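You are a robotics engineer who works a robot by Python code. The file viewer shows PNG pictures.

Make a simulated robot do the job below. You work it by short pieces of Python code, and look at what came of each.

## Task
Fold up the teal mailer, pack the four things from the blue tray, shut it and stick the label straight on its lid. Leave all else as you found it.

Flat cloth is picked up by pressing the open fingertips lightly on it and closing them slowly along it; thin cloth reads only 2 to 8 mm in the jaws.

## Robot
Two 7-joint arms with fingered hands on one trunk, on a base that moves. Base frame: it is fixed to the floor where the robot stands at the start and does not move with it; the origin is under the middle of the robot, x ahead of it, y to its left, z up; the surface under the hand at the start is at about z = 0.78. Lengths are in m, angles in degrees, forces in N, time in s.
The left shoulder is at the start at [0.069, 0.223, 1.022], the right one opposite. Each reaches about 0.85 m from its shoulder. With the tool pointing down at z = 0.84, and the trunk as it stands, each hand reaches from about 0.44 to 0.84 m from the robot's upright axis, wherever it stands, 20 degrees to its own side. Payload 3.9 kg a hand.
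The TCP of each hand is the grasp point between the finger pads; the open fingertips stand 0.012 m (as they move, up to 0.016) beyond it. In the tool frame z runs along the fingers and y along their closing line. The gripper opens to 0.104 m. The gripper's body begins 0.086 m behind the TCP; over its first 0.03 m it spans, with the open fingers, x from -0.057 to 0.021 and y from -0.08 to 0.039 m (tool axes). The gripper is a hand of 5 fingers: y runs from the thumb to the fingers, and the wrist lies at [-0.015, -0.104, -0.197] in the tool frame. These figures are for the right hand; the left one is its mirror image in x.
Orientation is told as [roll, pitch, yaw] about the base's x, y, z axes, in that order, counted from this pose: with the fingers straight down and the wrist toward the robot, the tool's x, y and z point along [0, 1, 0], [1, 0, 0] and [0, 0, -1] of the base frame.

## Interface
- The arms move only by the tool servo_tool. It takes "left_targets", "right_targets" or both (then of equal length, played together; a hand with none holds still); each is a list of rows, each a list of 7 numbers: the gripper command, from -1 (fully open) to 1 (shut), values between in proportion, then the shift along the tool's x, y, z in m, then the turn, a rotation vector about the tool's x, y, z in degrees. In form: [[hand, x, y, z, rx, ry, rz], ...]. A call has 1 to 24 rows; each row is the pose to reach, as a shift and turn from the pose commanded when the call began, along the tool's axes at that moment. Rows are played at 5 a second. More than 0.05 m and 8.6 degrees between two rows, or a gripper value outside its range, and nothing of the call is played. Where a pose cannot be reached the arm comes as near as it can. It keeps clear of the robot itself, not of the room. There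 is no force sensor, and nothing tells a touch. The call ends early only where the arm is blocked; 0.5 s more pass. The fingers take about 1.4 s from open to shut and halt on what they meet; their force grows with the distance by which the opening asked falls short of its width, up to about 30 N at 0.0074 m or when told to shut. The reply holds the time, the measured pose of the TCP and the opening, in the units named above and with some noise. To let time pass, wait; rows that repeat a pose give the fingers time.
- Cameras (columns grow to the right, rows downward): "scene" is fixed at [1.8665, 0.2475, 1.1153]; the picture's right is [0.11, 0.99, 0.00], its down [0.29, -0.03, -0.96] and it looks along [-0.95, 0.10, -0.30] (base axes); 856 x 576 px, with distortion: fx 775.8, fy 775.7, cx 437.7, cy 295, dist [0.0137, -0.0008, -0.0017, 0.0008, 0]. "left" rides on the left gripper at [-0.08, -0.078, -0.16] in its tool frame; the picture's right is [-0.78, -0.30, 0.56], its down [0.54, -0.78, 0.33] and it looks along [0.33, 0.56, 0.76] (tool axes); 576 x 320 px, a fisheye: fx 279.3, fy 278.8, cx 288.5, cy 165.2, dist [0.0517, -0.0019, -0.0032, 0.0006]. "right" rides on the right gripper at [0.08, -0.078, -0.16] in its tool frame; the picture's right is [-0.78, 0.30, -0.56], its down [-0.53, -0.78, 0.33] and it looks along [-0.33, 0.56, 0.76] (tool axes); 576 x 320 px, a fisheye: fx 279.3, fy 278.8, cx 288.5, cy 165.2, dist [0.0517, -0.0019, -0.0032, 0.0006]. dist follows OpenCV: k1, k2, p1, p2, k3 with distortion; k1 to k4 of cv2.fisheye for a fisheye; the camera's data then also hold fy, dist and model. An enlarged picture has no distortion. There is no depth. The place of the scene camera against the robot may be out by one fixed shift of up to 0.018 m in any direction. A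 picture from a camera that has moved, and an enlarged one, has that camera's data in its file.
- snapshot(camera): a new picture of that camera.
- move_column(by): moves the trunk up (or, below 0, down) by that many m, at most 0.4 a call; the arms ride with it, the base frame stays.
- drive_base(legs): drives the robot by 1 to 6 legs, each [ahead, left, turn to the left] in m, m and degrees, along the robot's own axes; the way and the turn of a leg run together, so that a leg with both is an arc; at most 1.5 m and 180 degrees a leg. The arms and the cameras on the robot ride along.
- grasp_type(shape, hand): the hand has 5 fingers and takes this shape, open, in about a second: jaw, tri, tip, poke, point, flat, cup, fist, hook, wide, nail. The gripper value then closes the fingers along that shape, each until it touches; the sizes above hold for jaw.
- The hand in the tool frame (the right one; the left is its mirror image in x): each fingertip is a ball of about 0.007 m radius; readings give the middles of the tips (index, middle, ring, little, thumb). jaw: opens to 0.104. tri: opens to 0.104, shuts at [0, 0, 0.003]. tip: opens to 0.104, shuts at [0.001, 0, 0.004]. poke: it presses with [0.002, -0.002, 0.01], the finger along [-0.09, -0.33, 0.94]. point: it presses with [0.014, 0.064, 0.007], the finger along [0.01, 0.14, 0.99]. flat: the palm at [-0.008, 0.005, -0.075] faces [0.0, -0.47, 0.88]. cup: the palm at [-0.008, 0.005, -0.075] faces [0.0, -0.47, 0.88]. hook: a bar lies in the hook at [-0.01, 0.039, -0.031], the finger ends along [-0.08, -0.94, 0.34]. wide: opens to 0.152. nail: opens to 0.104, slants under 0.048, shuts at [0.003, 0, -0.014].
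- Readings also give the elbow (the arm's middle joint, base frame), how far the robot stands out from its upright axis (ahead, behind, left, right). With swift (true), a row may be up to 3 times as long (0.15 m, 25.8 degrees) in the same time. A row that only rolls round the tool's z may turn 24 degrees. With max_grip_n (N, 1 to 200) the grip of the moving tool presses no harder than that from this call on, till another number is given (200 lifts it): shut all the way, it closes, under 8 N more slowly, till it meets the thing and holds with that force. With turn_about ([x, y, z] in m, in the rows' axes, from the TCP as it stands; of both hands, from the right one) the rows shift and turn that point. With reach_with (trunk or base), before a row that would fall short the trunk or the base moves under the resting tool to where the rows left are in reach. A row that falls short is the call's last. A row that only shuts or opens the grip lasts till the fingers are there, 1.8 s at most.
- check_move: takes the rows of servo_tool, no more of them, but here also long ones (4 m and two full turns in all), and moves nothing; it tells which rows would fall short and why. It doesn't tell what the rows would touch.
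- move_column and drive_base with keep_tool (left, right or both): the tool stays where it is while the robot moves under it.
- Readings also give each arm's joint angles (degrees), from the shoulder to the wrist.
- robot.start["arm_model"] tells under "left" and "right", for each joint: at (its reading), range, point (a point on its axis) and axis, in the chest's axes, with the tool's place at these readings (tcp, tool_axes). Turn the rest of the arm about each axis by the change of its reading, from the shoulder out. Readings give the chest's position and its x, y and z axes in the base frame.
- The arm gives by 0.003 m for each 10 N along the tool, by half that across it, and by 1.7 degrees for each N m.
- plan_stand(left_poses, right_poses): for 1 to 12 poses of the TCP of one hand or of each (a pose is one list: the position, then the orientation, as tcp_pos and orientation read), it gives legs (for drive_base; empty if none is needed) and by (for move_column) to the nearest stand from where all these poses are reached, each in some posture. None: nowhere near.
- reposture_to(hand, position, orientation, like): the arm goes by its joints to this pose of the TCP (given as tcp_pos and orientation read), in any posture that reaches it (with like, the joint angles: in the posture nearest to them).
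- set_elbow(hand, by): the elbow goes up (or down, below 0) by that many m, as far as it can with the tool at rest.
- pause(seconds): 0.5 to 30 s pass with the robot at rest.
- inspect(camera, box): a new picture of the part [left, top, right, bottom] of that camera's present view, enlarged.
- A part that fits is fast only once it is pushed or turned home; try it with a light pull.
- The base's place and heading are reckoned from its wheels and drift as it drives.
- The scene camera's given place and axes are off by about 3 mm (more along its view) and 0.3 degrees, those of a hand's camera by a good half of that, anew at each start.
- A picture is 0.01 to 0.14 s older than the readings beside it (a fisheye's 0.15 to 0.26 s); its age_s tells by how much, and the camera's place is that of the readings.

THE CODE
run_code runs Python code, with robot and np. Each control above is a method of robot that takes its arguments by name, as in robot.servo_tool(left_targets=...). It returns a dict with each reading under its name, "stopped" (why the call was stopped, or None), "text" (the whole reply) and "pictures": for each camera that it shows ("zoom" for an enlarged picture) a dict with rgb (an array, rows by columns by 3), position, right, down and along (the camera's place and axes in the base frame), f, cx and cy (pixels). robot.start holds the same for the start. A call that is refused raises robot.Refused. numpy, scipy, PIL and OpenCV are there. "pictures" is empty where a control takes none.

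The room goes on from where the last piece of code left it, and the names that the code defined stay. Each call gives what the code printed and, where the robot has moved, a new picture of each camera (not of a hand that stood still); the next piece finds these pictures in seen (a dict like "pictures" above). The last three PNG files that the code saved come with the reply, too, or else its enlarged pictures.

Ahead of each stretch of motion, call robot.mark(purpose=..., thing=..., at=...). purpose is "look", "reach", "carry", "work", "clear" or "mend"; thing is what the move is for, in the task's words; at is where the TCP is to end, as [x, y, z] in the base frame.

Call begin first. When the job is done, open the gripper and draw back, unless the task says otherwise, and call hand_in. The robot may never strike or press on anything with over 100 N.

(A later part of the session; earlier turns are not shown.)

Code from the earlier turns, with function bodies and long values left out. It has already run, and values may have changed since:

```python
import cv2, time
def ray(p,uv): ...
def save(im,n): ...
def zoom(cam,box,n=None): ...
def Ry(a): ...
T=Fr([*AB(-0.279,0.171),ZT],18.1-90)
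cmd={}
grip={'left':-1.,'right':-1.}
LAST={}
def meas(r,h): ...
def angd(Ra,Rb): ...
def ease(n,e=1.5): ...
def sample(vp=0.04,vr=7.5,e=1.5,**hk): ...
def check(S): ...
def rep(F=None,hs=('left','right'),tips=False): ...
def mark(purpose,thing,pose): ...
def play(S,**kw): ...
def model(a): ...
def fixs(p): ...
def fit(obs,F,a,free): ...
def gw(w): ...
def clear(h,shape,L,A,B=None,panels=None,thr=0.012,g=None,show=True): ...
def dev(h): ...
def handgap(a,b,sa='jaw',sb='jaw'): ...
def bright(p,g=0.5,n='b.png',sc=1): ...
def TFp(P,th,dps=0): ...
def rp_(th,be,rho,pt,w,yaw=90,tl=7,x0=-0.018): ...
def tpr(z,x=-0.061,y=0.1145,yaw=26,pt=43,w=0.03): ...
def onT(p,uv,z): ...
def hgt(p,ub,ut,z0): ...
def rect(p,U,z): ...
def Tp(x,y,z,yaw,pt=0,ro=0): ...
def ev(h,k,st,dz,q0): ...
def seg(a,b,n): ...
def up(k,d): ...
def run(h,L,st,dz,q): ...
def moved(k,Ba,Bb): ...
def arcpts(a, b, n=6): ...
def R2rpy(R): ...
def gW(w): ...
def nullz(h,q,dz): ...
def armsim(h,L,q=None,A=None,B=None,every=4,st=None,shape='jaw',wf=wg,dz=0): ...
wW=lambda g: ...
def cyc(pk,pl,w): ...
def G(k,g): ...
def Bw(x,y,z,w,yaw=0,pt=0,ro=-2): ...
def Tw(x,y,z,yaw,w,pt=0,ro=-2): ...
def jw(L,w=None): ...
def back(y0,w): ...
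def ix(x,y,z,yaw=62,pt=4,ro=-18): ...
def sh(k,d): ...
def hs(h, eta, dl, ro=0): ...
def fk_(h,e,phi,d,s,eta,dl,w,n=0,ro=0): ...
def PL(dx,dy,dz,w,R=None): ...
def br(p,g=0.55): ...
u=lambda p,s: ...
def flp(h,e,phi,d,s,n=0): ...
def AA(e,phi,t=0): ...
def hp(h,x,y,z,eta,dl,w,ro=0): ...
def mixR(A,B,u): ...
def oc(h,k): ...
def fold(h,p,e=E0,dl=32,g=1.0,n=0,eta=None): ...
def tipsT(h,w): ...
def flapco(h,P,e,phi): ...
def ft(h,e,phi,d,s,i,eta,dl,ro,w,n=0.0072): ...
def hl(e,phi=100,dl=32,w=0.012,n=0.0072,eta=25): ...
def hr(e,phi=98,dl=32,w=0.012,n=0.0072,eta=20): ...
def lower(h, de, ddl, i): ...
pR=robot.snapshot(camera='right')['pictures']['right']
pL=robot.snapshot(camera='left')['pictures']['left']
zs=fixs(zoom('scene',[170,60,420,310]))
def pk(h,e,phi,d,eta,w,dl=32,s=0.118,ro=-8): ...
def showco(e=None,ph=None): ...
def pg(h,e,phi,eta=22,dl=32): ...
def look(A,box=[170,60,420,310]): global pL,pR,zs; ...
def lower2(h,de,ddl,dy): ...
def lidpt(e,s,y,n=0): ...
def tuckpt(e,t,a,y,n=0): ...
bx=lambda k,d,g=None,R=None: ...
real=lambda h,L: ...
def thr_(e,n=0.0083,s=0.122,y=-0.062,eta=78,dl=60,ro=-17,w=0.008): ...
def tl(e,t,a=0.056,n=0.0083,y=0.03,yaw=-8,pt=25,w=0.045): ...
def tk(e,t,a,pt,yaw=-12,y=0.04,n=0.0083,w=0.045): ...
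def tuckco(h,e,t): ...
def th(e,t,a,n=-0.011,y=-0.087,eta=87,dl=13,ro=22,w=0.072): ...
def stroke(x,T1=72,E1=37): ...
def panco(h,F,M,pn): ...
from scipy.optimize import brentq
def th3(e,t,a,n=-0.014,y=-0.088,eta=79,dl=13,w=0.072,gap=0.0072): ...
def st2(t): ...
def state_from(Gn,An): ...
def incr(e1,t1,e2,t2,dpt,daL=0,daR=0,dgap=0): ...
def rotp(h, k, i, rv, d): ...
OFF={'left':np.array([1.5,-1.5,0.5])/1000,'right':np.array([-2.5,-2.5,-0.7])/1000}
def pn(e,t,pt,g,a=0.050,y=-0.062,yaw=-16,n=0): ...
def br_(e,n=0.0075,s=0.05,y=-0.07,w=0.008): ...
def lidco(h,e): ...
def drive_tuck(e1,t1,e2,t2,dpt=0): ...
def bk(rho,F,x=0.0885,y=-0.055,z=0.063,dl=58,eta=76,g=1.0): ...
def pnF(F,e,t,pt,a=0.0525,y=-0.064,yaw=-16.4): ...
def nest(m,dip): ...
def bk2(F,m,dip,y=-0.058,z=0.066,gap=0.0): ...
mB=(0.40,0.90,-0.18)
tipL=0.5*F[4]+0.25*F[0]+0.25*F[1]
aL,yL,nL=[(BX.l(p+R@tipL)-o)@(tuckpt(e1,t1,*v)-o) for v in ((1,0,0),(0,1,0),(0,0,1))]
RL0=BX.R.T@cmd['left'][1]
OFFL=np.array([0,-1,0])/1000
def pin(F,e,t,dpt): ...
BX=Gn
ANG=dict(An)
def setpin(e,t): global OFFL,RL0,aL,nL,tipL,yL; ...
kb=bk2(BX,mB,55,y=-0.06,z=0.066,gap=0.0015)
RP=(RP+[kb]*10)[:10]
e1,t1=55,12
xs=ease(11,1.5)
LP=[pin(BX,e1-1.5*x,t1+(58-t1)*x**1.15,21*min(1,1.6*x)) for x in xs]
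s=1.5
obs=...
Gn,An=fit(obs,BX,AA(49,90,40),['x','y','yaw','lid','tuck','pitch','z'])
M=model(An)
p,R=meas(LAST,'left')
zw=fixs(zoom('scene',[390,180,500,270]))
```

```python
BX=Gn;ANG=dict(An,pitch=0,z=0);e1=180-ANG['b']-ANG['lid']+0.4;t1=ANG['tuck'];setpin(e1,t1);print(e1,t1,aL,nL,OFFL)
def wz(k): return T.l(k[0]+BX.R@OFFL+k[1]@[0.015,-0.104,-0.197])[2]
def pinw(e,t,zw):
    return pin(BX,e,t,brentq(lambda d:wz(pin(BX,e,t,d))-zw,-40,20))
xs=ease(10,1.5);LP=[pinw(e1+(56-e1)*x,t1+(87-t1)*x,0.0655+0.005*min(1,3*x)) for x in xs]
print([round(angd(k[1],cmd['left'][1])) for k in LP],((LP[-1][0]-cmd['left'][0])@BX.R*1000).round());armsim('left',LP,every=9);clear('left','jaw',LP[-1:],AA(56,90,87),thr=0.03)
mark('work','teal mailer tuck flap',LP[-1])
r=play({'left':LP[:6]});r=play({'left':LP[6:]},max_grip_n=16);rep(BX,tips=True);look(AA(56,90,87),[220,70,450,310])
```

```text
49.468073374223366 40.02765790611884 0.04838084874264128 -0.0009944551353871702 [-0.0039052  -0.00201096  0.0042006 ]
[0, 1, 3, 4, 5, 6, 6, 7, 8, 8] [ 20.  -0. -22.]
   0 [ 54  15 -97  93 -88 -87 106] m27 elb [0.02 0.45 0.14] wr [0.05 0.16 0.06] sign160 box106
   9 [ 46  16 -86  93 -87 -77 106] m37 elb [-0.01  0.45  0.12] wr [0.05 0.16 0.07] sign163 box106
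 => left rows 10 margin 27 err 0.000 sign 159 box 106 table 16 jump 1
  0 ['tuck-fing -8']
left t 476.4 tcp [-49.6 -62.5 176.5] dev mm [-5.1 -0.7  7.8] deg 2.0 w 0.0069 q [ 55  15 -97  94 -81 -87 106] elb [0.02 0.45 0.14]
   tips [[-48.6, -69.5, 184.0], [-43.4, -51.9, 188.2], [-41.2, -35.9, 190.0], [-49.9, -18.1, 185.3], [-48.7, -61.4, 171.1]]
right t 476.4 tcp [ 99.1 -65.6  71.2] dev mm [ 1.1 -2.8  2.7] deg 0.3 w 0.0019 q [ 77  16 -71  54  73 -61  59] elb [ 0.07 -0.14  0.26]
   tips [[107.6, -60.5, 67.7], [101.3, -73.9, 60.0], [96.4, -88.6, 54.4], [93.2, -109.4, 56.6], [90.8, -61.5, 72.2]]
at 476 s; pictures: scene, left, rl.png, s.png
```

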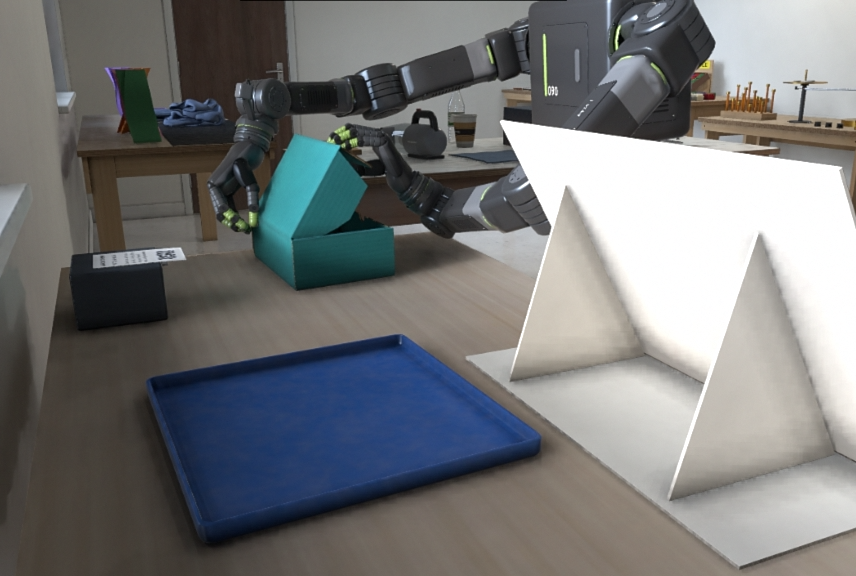

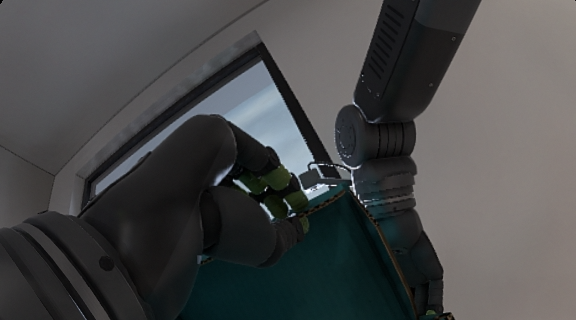

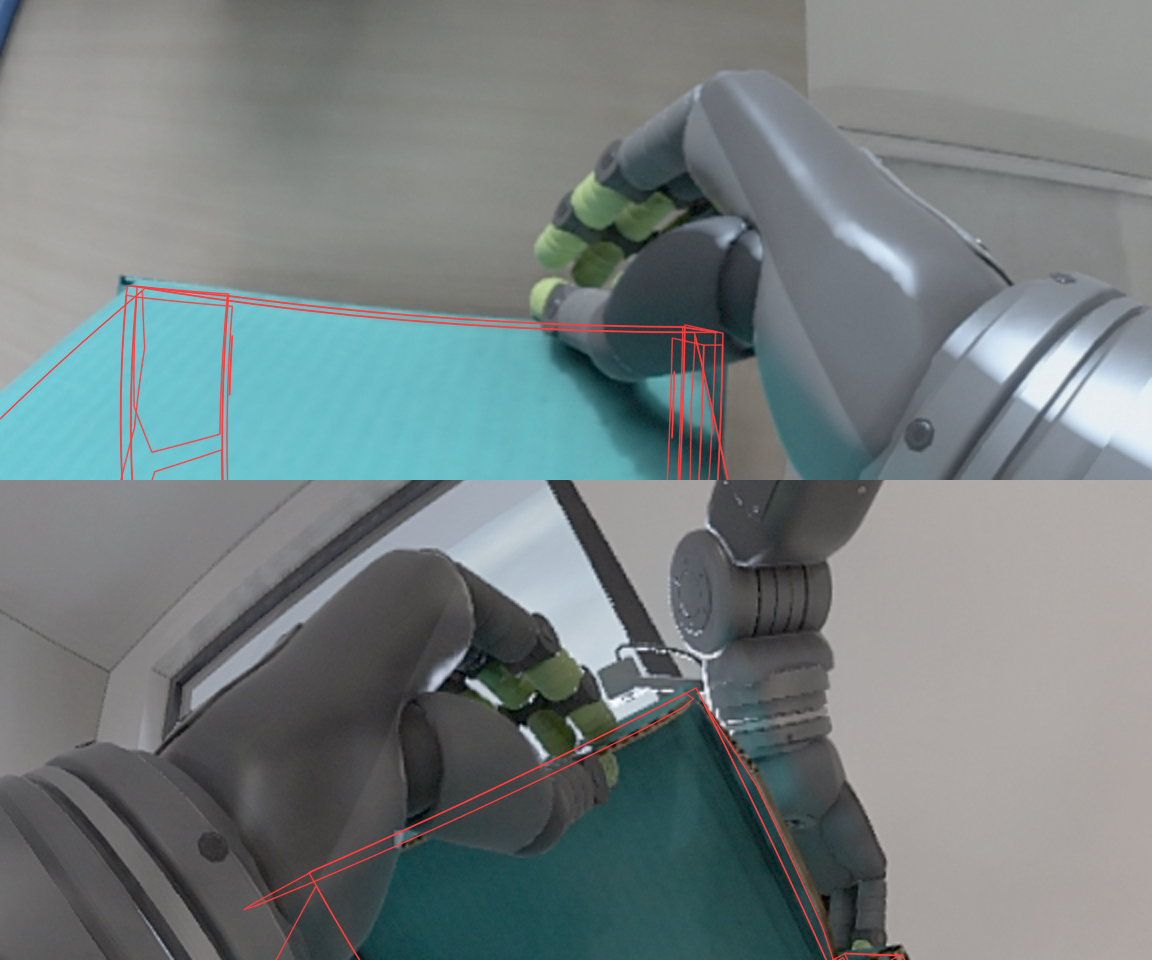

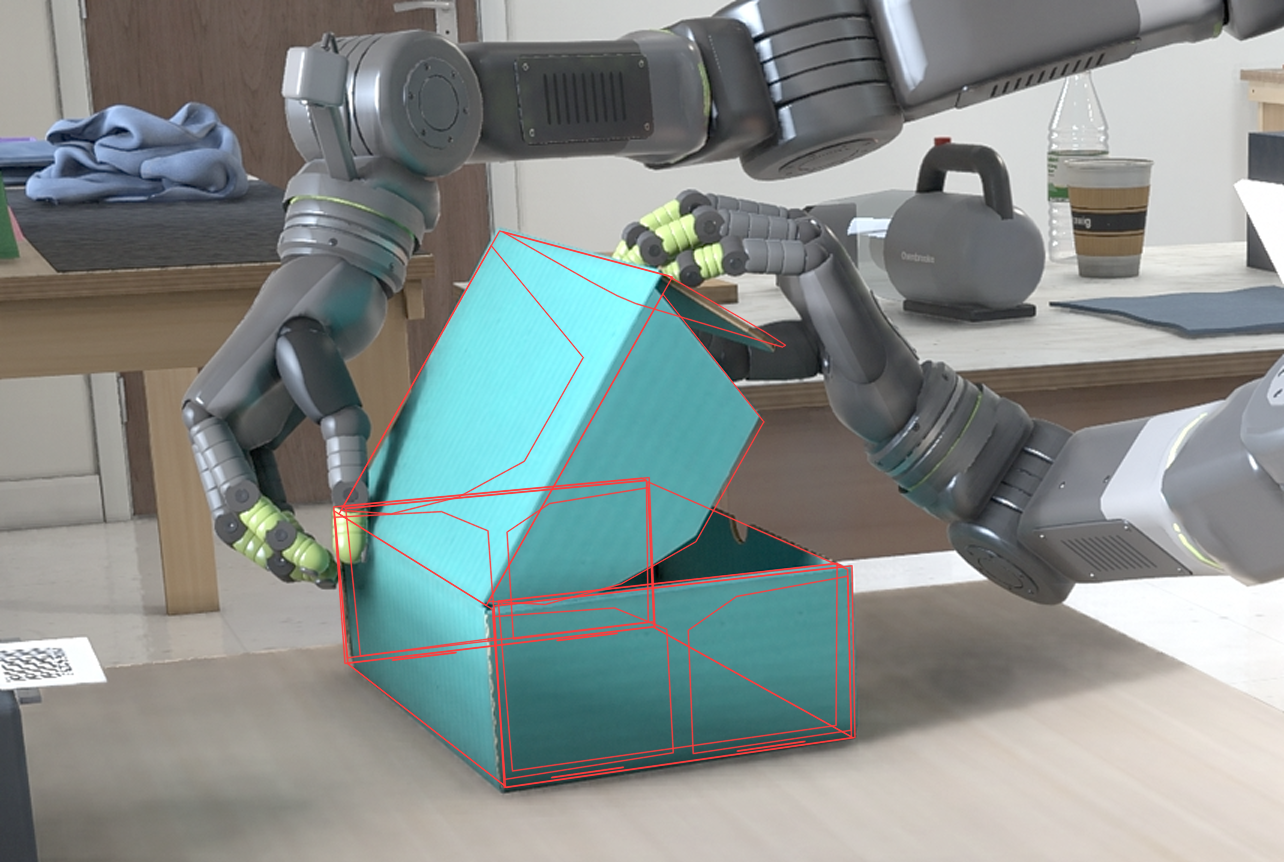

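```python
s=1.5
obs=[(zs,u((504,791),s),'sl',0),(zs,u((490,607),s),'sl',1),(zs,u((849,566),s),'sl',2),(zs,u((854,738),s),'sl',3),(zs,u((661,274),s),'lid',2),(zs,u((497,230),s),'lid',1),(zs,u((762,421),s),'dl',4),(zs,u((745,326),s),'tuck',(6,7)),(pL,u((696,375),2),'lid',1),(pL,u((630,420),2),'tuck',(3,4)),(pR,u((121,437),2),'sl',1),(pR,u((450,469),2),'b',(1,2)),(pR,u((724,590),2),'sr',(1,2))]
Gn,An=fit(obs,BX,AA(57,90,91),['x','y','yaw','lid','tuck'])
BX=Gn;ANG=dict(An);e1=180-ANG['b']-ANG['lid'];t1=ANG['tuck'];print(e1,t1,tuckco('left',e1,t1),LAST['left_fingertips'],R2rpy(BX.R.T@cmd['left'][1]))
OFFL=np.array([-3,-1,3.5])/1000;RL0=BX.R.T@cmd['left'][1]
def ftk(e,t,a,dpt,w,y=-0.052,n=0.0075):
    R=BX.R@Ry(-dpt)@RL0;return (BX.w(tuckpt(e,t,a,y,n))-R@tipsT('left',w)[1]-BX.R@OFFL,R,gw(w))
KT=[(e1,t1+2,0.043,-2,0.02),(55,99,0.045,-12,0.036),(48,104,0.047,-26,0.045),(38,107,0.047,-36,0.048),(30,108,0.047,-42,0.05),(22,106,0.043,-44,0.05)]
q=np.array(LAST['left_joint angles'])
for k in KT:
    kk=ftk(*k);P=BX.l(kk[0]+BX.R@OFFL+tipsT('left',k[4])@kk[1].T);print(k,'wrist z %.3f'%wz(kk),(P[[0,1,4]]*1000).round().astype(int).tolist(),'tip',(tuckpt(k[0],k[1],0.068,0)*1000).round(1)[[0,2]]);clear('left','jaw',[(kk[0]+BX.R@OFFL,*kk[1:])],AA(k[0],90,k[1]),thr=0.012)
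```

```text
fit {'x': 2.6, 'y': 1.2, 'yaw': 0.2, 'lid': 0.7, 'tuck': -3.2} -> {'lid': 34.7, 'tuck': 87.8} T [0.2861 0.1727] 5.6 res [-1.7 -1.  -0.2 -0.1 -0.5  0.1 -1.3  0.   2.2  0.8 -1.9  0.2 -1.3 -0.1
  0.7 -0.7 -1.5 -0.4  1.3  1.2 -2.2 -2.7]
56.254289197326536 87.81037808286135 [[50.0, -71.0, 7.0], [43.0, -53.0, 8.0], [40.0, -37.0, 8.0], [50.0, -19.0, 8.0], [56.0, -62.0, -4.0]] [[-0.0061, 0.0077, 0.0029], [0.0124, 0.011, 0.0035], [0.0285, 0.0122, 0.0016], [0.0432, 0.0071, -0.0115], [0.0011, -0.0055, 0.0004]] [82.2595149413563, -87.91759938894256, -97.76127911585155]
(np.float64(56.254289197326536), np.float64(89.81037808286135), 0.043, -2, 0.02) wrist z 0.074 [[-51, -68, 186], [-46, -52, 187], [-51, -61, 153]] tip [-62.2 166.7]
  0 ['tuck-fing -1']
(55, 99, 0.045, -12, 0.036) wrist z 0.091 [[-51, -68, 177], [-46, -52, 176], [-60, -60, 128]] tip [-57.2 155.1]
  0 ['tuck-fing -1']
(48, 104, 0.047, -26, 0.045) wrist z 0.121 [[-61, -68, 158], [-56, -52, 156], [-85, -60, 104]] tip [-61.1 134.3]
  0 ['tuck-fing -1']
(38, 107, 0.047, -36, 0.048) wrist z 0.134 [[-70, -68, 133], [-65, -52, 130], [-105, -60, 82]] tip [-65.7 107.5]
  0 ['tuck-fing -1']
(30, 108, 0.047, -42, 0.05) wrist z 0.137 [[-75, -68, 112], [-70, -52, 109], [-117, -60, 64]] tip [-67.5  86.7]
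  0 ['tuck-fing -1']
(22, 106, 0.043, -44, 0.05) wrist z 0.128 [[-79, -68, 95], [-75, -52, 92], [-122, -60, 48]] tip [-69.9  66.3]
  0 ['f-fing 8', 'tuck-fing -1']
at 476 s; pictures: none, as the robot has not moved
```

```python
S=sample(left=[ftk(*k) for k in KT[:3]],vp=0.012,vr=4.5)
mark('work','teal mailer tuck flap',S['left'][-1])
r=play(S,max_grip_n=200);rep(BX,tips=True);look(AA(48,90,104),[220,100,450,310])
```

```text
left t 478.6 tcp [-74.7 -60.7 130.9] dev mm [-3.1 -1.3  2.4] deg 0.7 w 0.0476 q [ 50  17 -92 109 -57 -85  96] elb [0.   0.46 0.13]
   tips [[-60.1, -68.4, 156.7], [-54.1, -52.0, 159.0], [-53.6, -35.0, 158.2], [-60.6, -19.1, 160.9], [-85.6, -60.2, 103.6]]
right t 478.6 tcp [ 94.5 -67.3  70.3] dev mm [-0.7 -3.1  1.8] deg 0.1 w 0.0021 q [ 77  17 -71  55  73 -61  59] elb [ 0.07 -0.14  0.27]
   tips [[103.1, -62.2, 66.8], [96.7, -75.6, 59.1], [91.9, -90.3, 53.5], [88.7, -111.1, 55.7], [83.3, -63.9, 71.5]]
at 479 s; pictures: scene, left, rl.png, s.png
```

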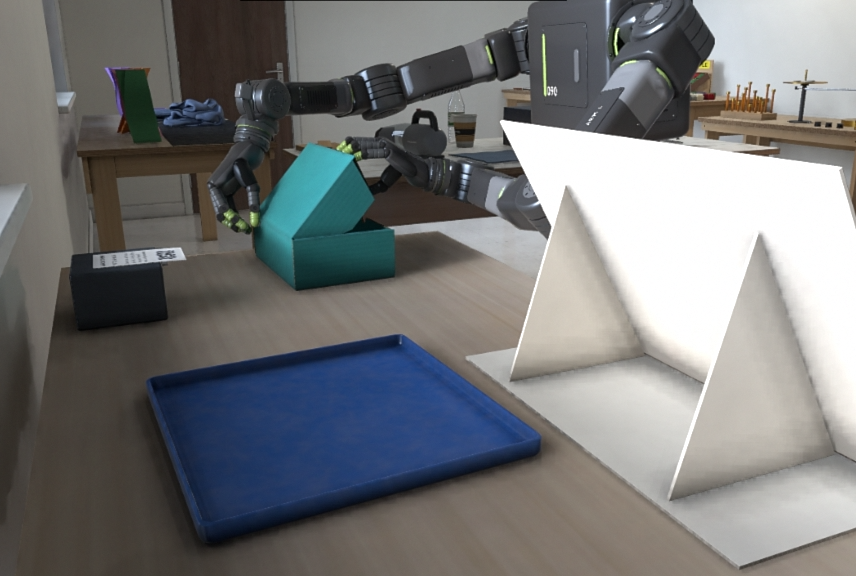

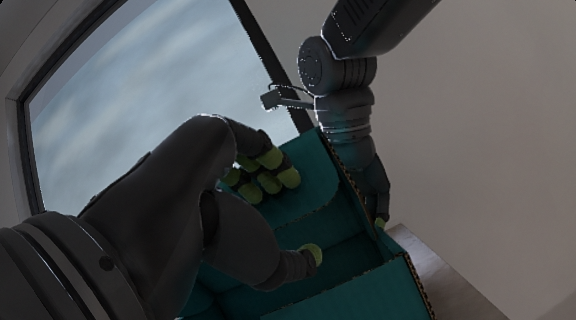

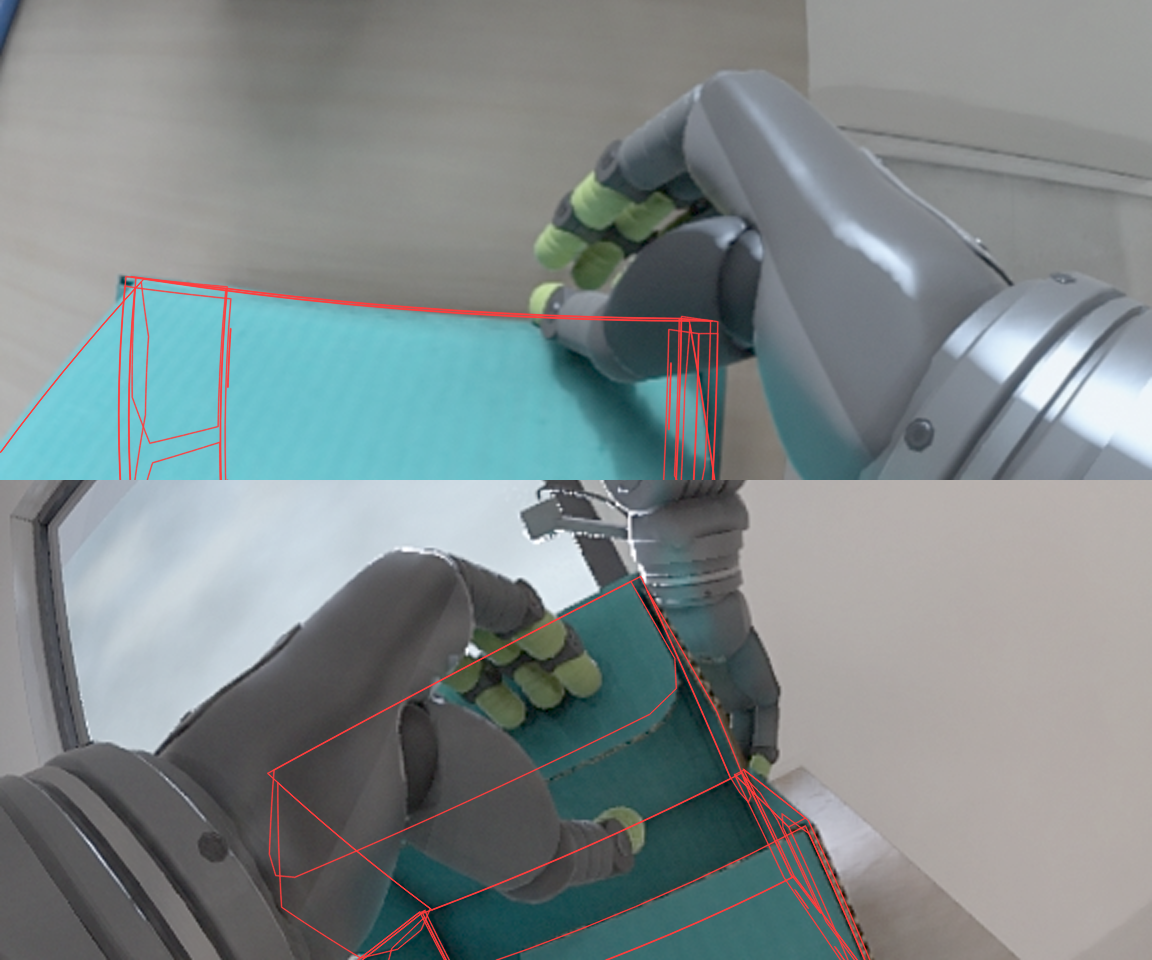

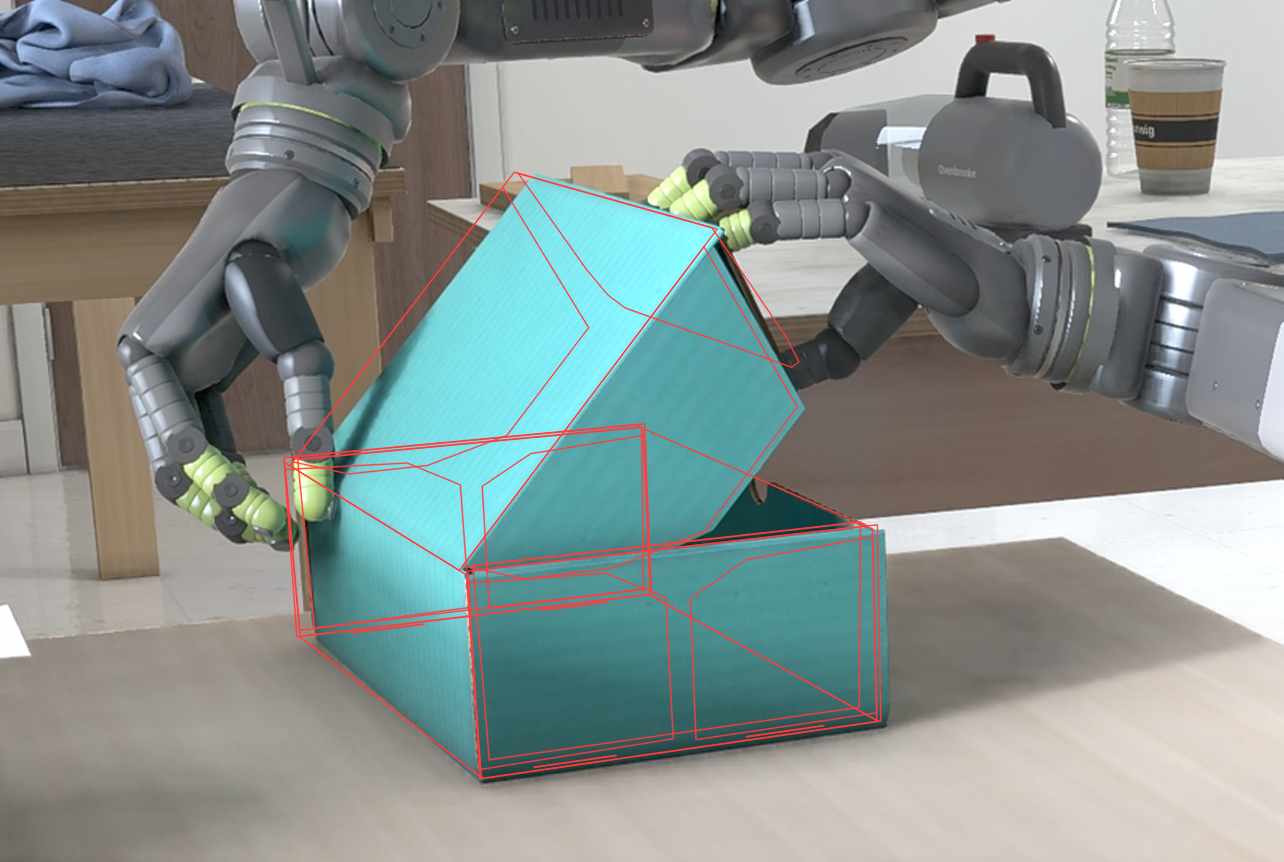

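```python
s=1.5
obs=[(zs,u((482,782),s),'sl',0),(zs,u((468,576),s),'sl',1),(zs,u((883,532),s),'sl',2),(zs,u((888,723),s),'sl',3),(zs,u((314,637),s),'sr',3),(zs,u((721,235),s),'lid',2),(zs,u((533,177),s),'lid',1),(zs,u((803,407),s),'dl',4),(zs,u((760,317),s),'tuck',(6,7)),(pL,u((638,253),2),'lid',1),(pL,u((600,438),2),'tuck',(3,4)),(pL,u((815,504),2),'sr',1),(pR,u((120,438),2),'sl',1),(pR,u((450,473),2),'b',(1,2)),(pR,u((726,590),2),'sr',(1,2))]
Gn,An=fit(obs,BX,AA(48,90,110),['x','y','yaw','lid','tuck'])
BX=Gn;ANG=dict(An);e1=180-ANG['b']-ANG['lid'];t1=ANG['tuck'];print(e1,t1,tuckco('left',e1,t1))
def ftinc(e2,t2,da,dpt,i=1):
    tip=np.array(LAST['left_fingertips'][i]);a,y,n=np.array(tuckco('left',e1,t1)[i])/1000
    d=tuckpt(e2,t2,a+da,y,n)-tuckpt(e1,t1,a,y,n);Rc=cmd['left'][1];Rn=BX.R@Ry(-dpt)@BX.R.T@Rc
    return (cmd['left'][0]+Rc@tip+BX.R@d-Rn@tip,Rn,grip['left'])
xs=ease(8,1.5);LP=[ftinc(e1+(29-e1)*x,t1+(110-t1)*x,0,-16*min(1,1.4*x)) for x in xs]
for k,x in zip(LP[1::2],xs[1::2]): clear('left','jaw',[(k[0]+BX.R@dev('left')/1000,*k[1:])],AA(e1+(29-e1)*x,90,110),thr=0.012)
mark('work','teal mailer tuck flap',LP[-1])
r=play({'left':LP});rep(BX,tips=True);look(AA(29,90,110),[220,130,450,310])
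```

```text
fit {'x': -3.4, 'y': -0.0, 'yaw': -1.2, 'lid': 0.7, 'tuck': 2.5} -> {'lid': 43.6, 'tuck': 112.5} T [0.2828 0.1724] 4.4 res [-0.6 -1.9  0.2 -2.4 -0.7 -2.7 -1.4 -0.7 -1.9 -1.4  0.9 -1.1 -0.9 -1.2
 -0.3  1.3 -0.1  0.7  1.   0.2 -2.3  0.8  2.5  0.4 -3.6 -2.8]
47.32533107439206 112.47971566769327 [[43.0, -70.0, 14.0], [38.0, -53.0, 10.0], [39.0, -36.0, 10.0], [40.0, -20.0, 17.0], [102.0, -62.0, 15.0]]
  0 ['tuck-fing 0']
  0 ['tuck-fing 2']
  0 ['tuck-fing 3']
  0 ['tuck-fing 4']
left t 480.7 tcp [-94.6 -61.3  92.4] dev mm [ 0.4 -0.4  1.4] deg 0.2 w 0.0452 q [ 47  16 -88 114 -42 -87  91] elb [-0.01  0.45  0.12]
   tips [[-73.0, -68.6, 112.9], [-68.8, -52.3, 111.3], [-69.1, -35.6, 110.4], [-73.7, -19.3, 117.6], [-112.7, -61.1, 69.3]]
right t 480.7 tcp [ 99.  -65.4  69.9] dev mm [-1.  -3.4  1.4] deg 0.3 w 0.0039 q [ 77  17 -71  55  73 -61  59] elb [ 0.07 -0.14  0.27]
   tips [[107.4, -60.2, 66.4], [101.3, -73.7, 58.7], [96.7, -88.5, 53.1], [93.9, -109.4, 55.4], [89.9, -61.4, 70.5]]
at 481 s; pictures: scene, left, rl.png, s.png
```

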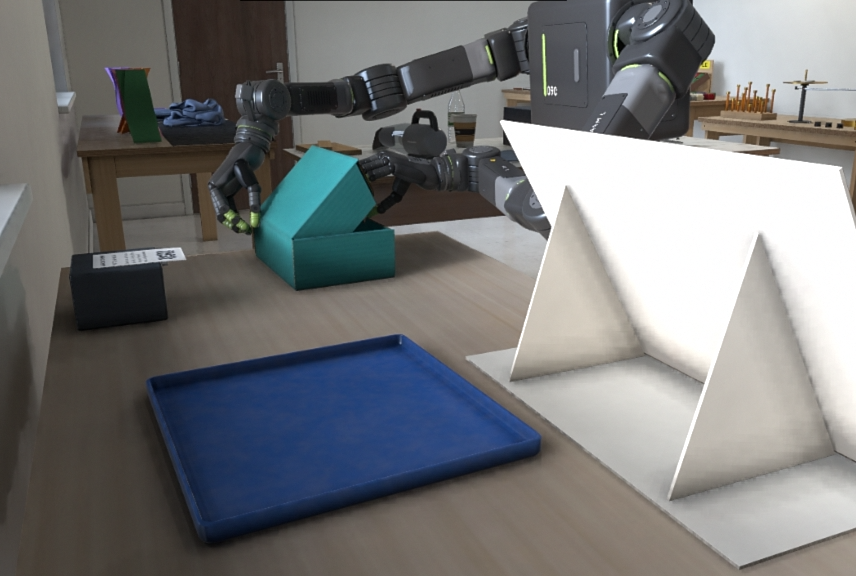

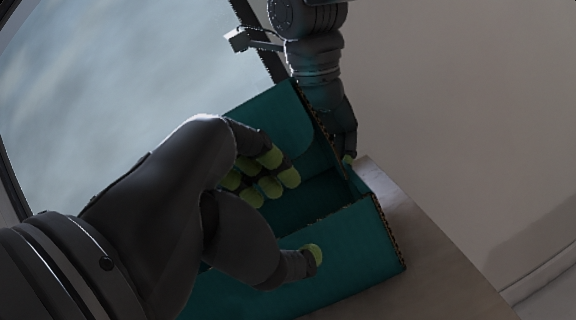

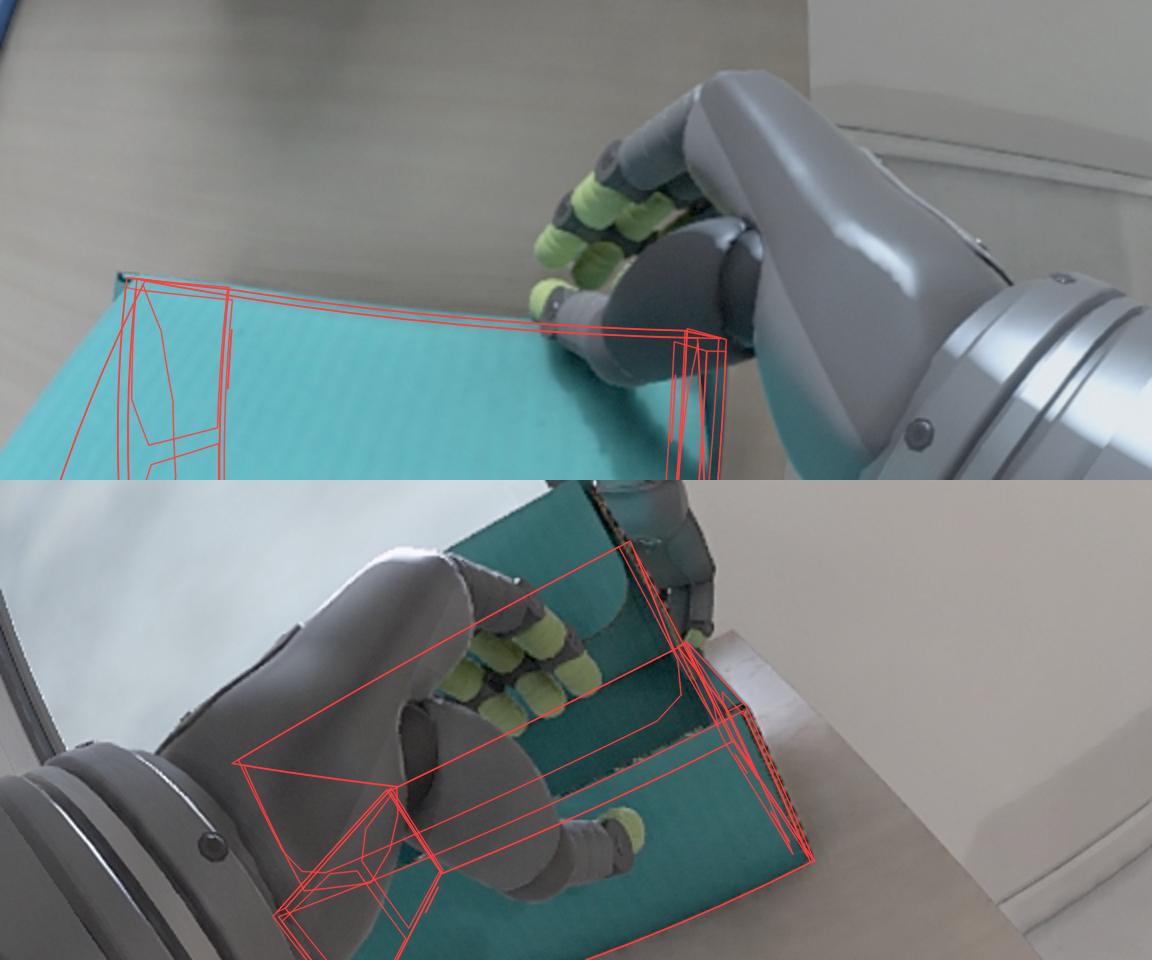

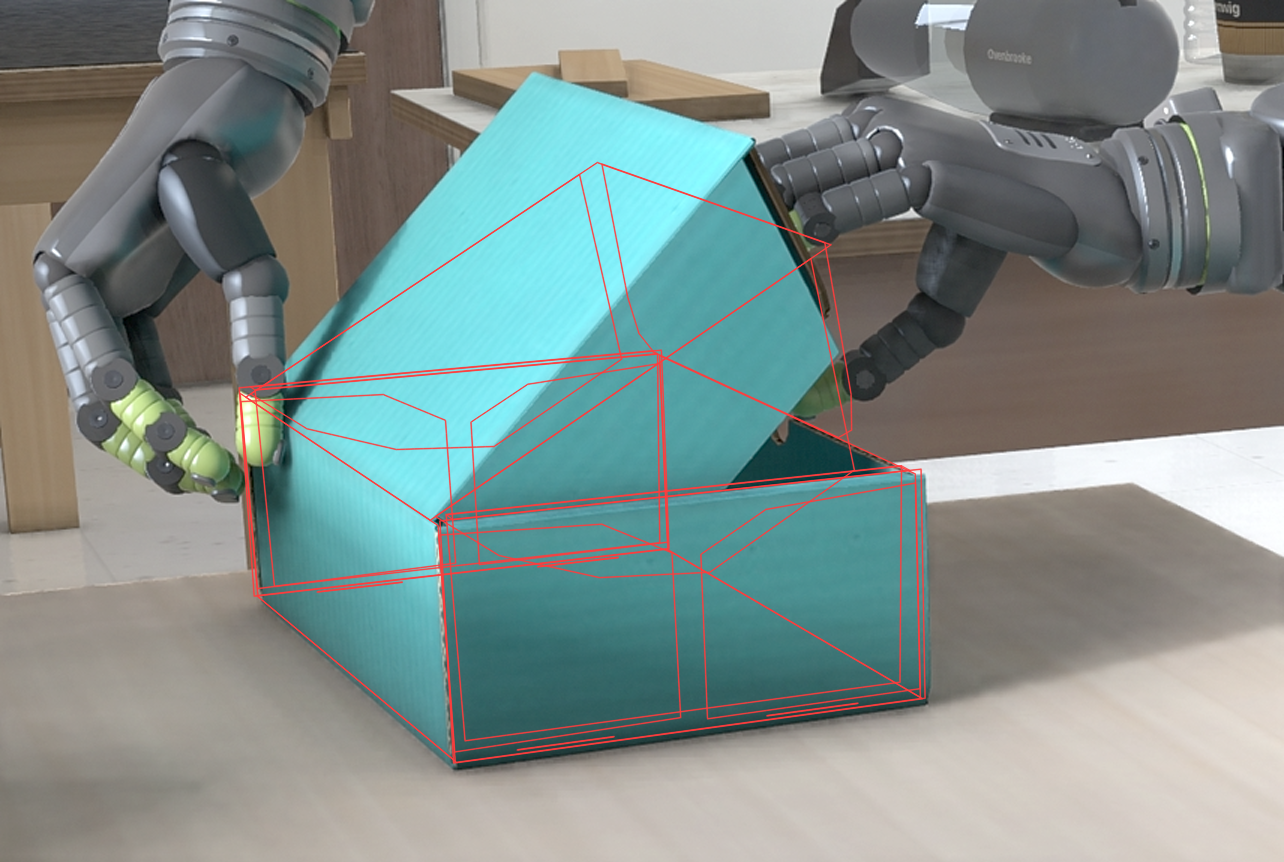

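```python
z1=fixs(zoom('scene',[325,190,395,240]));z2=zoom('left',[300,150,390,240]);z3=zoom('left',[230,110,330,210])
s=1.5
obs=[(zs,u((455,768),s),'sl',0),(zs,u((438,529),s),'sl',1),(zs,u((924,476),s),'sl',2),(zs,u((928,700),s),'sl',3),(zs,u((260,597),s),'sr',3),(zs,u((753,142),s),'lid',2),(zs,u((533,73),s),'lid',1),(zs,u((836,352),s),'dl',4),(zs,u((795,231),s),'tuck',(6,7)),(pL,(290,77),'lid',1),(pL,u((590,316),2),'tuck',(3,4)),(pL,u((748,386),2),'sr',1),(pL,u((811,540),2),'sr',0),(pR,u((120,436),2),'sl',1),(pR,u((450,471),2),'b',(1,2)),(pR,u((726,590),2),'sr',(1,2))]
Gn,An=fit(obs,BX,AA(44.5,90,105),['x','y','yaw','lid','tuck'])
BX=Gn;ANG=dict(An);e1=180-ANG['b']-ANG['lid'];t1=ANG['tuck'];print(e1,t1,tuckco('left',e1,t1),tuckpt(e1,t1,0.068,0),flp('left',e1,90,0.067,0.066))
bright(z1,0.7,'a.png',1.2);save(np.hstack([br(z2,0.45)['rgb'],br(z3,0.45)['rgb']]),'b.png')
```

```text
fit {'x': 0.1, 'y': 1.5, 'yaw': -0.2, 'lid': -0.4, 'tuck': 1.9} -> {'lid': 46.0, 'tuck': 106.9} T [0.2828 0.1739] 4.2 res [-0.6 -1.3  0.4 -2.3 -0.7 -2.  -0.8 -0.3 -1.5 -0.3 -0.2 -0.2 -2.  -0.4
 -0.2  0.5  0.2  3.1  0.5 -0.3 -2.3  0.8 -0.3  1.5  1.4  0.  -4.2 -2.9]
44.90293121609528 106.93737511539916 [[84.0, -70.0, 5.0], [84.0, -54.0, 1.0], [85.0, -37.0, 0.0], [80.0, -21.0, 8.0], [141.0, -63.0, 20.0]] [-0.06096674  0.          0.12485019] [-0.01404387  0.109       0.07533357]
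at 481 s; pictures: a.png, b.png
```

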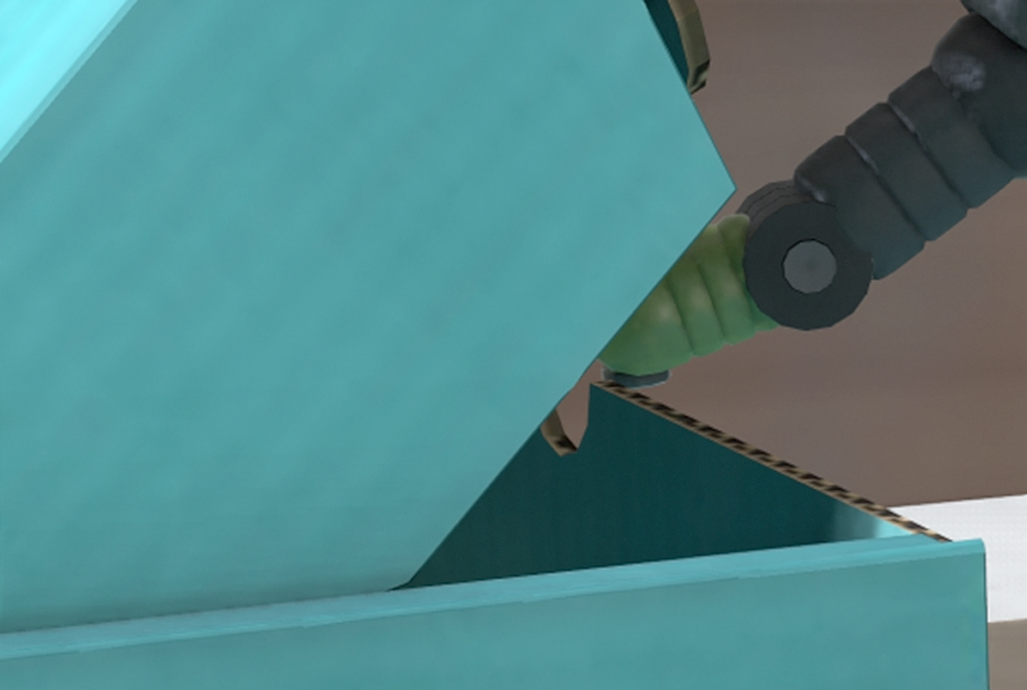

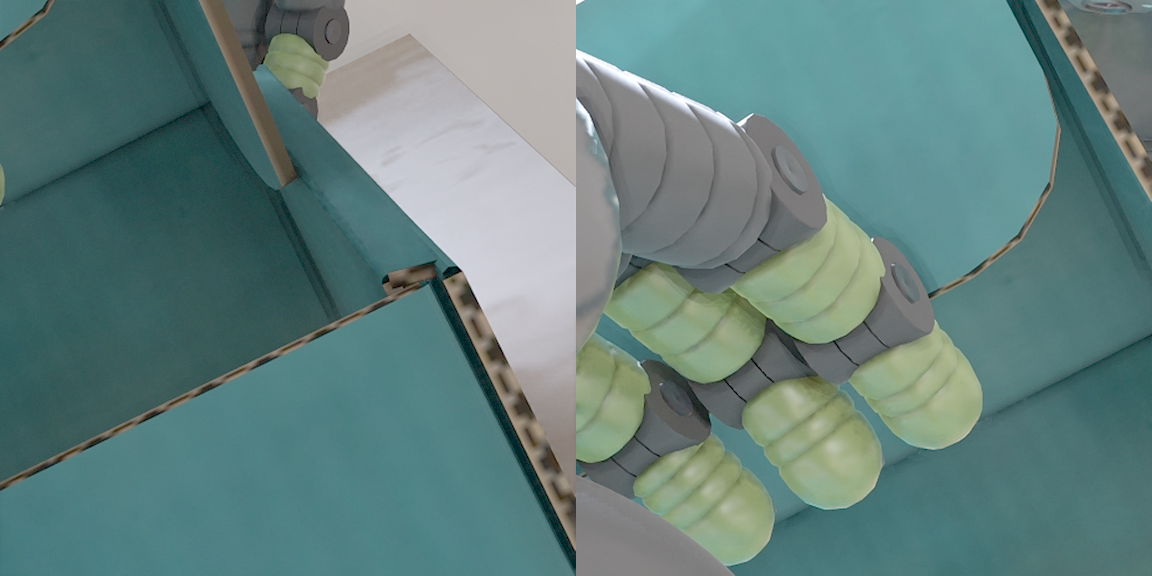

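```python
rep(tips=True)
print(lidco('right',45)); 
pL=robot.snapshot(camera='left')['pictures']['left'];pR=robot.snapshot(camera='right')['pictures']['right']
save(cv2.resize(pL['rgb'],None,fx=2,fy=2,interpolation=cv2.INTER_CUBIC),'L.png');save(cv2.resize(pR['rgb'],None,fx=2,fy=2,interpolation=cv2.INTER_CUBIC),'R.png')
zs=zoom('scene',[220,130,450,310]);save(zs['rgb'],'S.png')
```

```text
left t 480.7 tcp [-94.5 -63.1  92.4] dev mm [ 0.4 -0.4  1.4] deg 0.2 w 0.0452 q [ 47  16 -88 114 -42 -87  91] elb [-0.01  0.45  0.12]
   tips [[-72.9, -70.3, 112.9], [-68.7, -54.1, 111.3], [-69.1, -37.3, 110.4], [-73.7, -21.1, 117.6], [-112.6, -63.0, 69.3]]
right t 480.7 tcp [ 99.1 -66.6  69.9] dev mm [-0.9 -3.4  1.4] deg 0.3 w 0.0039 q [ 77  17 -71  55  73 -61  59] elb [ 0.07 -0.14  0.27]
   tips [[107.5, -61.4, 66.4], [101.4, -74.9, 58.7], [96.9, -89.7, 53.1], [94.2, -110.6, 55.4], [90.0, -62.6, 70.5]]
[[-26.0, -61.0, 12.0], [-28.0, -75.0, 3.0], [-28.0, -90.0, -4.0], [-25.0, -111.0, -5.0], [-11.0, -63.0, 3.0]]
at 481 s; pictures: L.png, R.png, S.png
```

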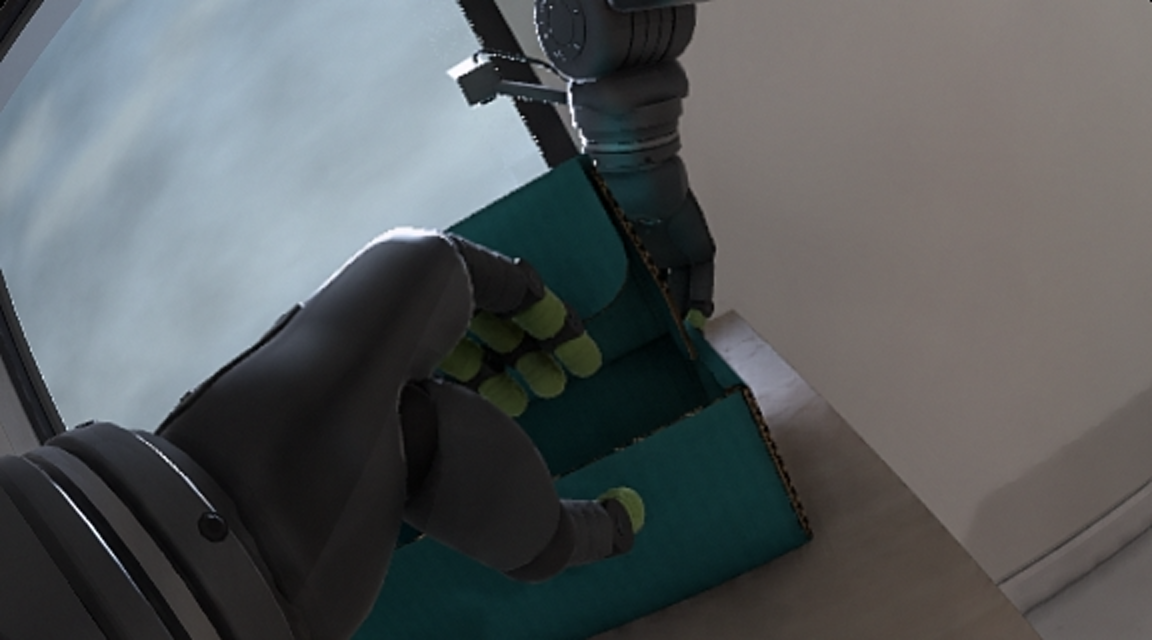

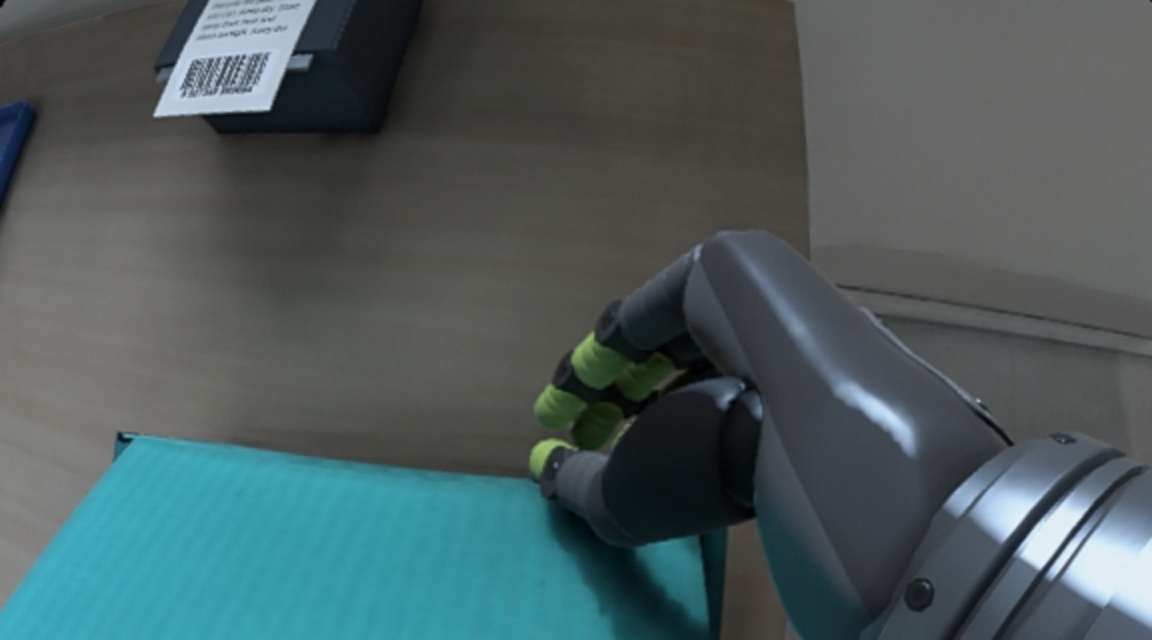

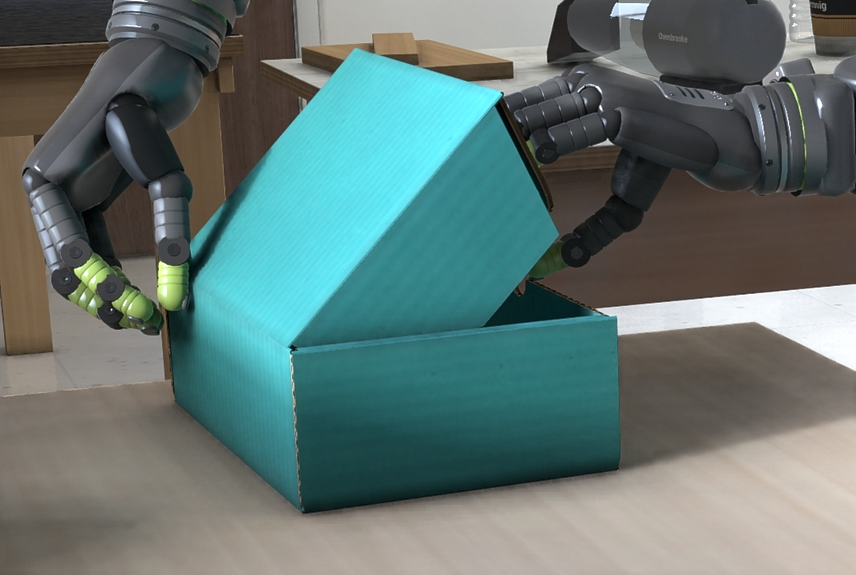

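```python
print(BX.R.T@cmd['right'][1]); print(BX.R.T@cmd['left'][1])
z1=zoom('left',[200,100,360,240]);save(br(z1,0.6)['rgb'],'zl.png')
z2=zoom('scene',[335,150,415,225]);save(br(z2,0.6)['rgb'],'zs.png')
```

```text
[[ 0.39512827  0.9002314  -0.18291278]
 [ 0.79263657 -0.23346465  0.56322422]
 [ 0.46432846 -0.36752917 -0.80580481]]
[[ 0.19942957  0.66577574  0.71900662]
 [ 0.96893373 -0.0244531  -0.24610866]
 [-0.14627123  0.74575111 -0.64996924]]
at 481 s; pictures: zl.png, zs.png
```

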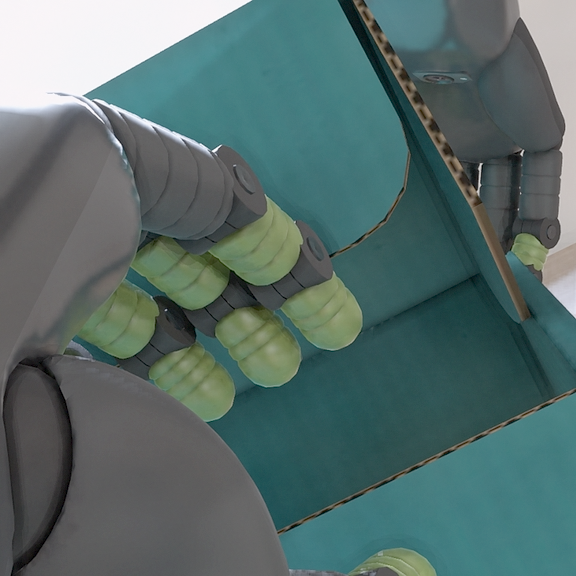

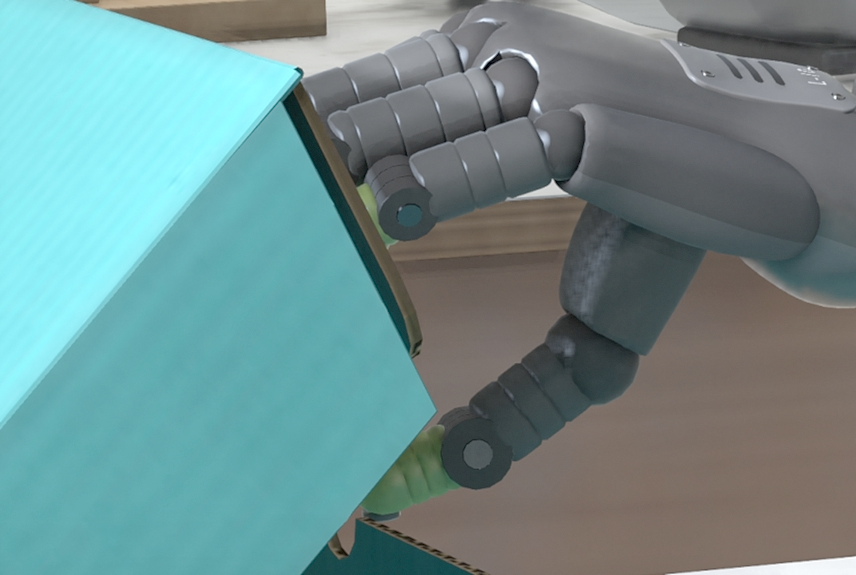

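```python
p,R=meas(LAST,'left')
def ontool(pic,uv,x):
    o=R.T@(pic['position']-p);d=R.T@ray(pic,uv);return o+d*(x-o[0])/d[0]
for nm,uv,x in (('pip',(245,178),-0.006-0.010),('dip',(315,243),-0.006-0.008),('tip',(330,318),-0.006)):
    q=ontool(z1,uv,x);q[0]=-0.006;print(nm,(q*1000).round(1),(BX.l(p+R@q)*1000).round(1))
print(np.array(LAST['left_fingertips'])*1000)
print('tuck tip',tuckpt(e1,t1,0.068,0)*1000,'hinge',tuckpt(e1,t1,0,0)*1000)
for e in (45,40,35,30,26.5,22,18,10,0):
    print(e,[ (tuckpt(e,t,0.068,0)[[0,2]]*1000).round(0).tolist() for t in (100,104,108,112)])
```

```text
pip [ -6.   44.8 -31.8] [-88.8 -62.2 147.3]
dip [-6.  41.4 -6.6] [-72.9 -68.3 128.5]
tip [-6.  30.9  4.9] [-71.6 -70.8 113.2]
[[ -5.7  29.8   4. ]
 [ 11.1  31.    4.1]
 [ 27.4  29.7   0.4]
 [ 41.2  31.6 -11.6]
 [ -0.1 -29.3   1.8]]
tuck tip [-60.96674025   0.         124.85018551] hinge [-29.07877363   0.         184.90980243]
45 [[-68.0, 129.0], [-64.0, 127.0], [-60.0, 125.0], [-55.0, 123.0]]
40 [[-72.0, 116.0], [-68.0, 114.0], [-63.0, 112.0], [-59.0, 111.0]]
35 [[-75.0, 103.0], [-71.0, 101.0], [-66.0, 100.0], [-61.0, 98.0]]
30 [[-77.0, 89.0], [-72.0, 88.0], [-68.0, 87.0], [-63.0, 86.0]]
26.5 [[-77.0, 80.0], [-73.0, 79.0], [-68.0, 78.0], [-63.0, 77.0]]
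22 [[-77.0, 67.0], [-72.0, 67.0], [-68.0, 66.0], [-63.0, 66.0]]
18 [[-76.0, 56.0], [-71.0, 56.0], [-66.0, 56.0], [-62.0, 56.0]]
10 [[-72.0, 35.0], [-67.0, 35.0], [-62.0, 36.0], [-58.0, 36.0]]
0 [[-62.0, 9.0], [-58.0, 10.0], [-53.0, 12.0], [-49.0, 13.0]]
at 481 s; pictures: none, as the robot has not moved
```

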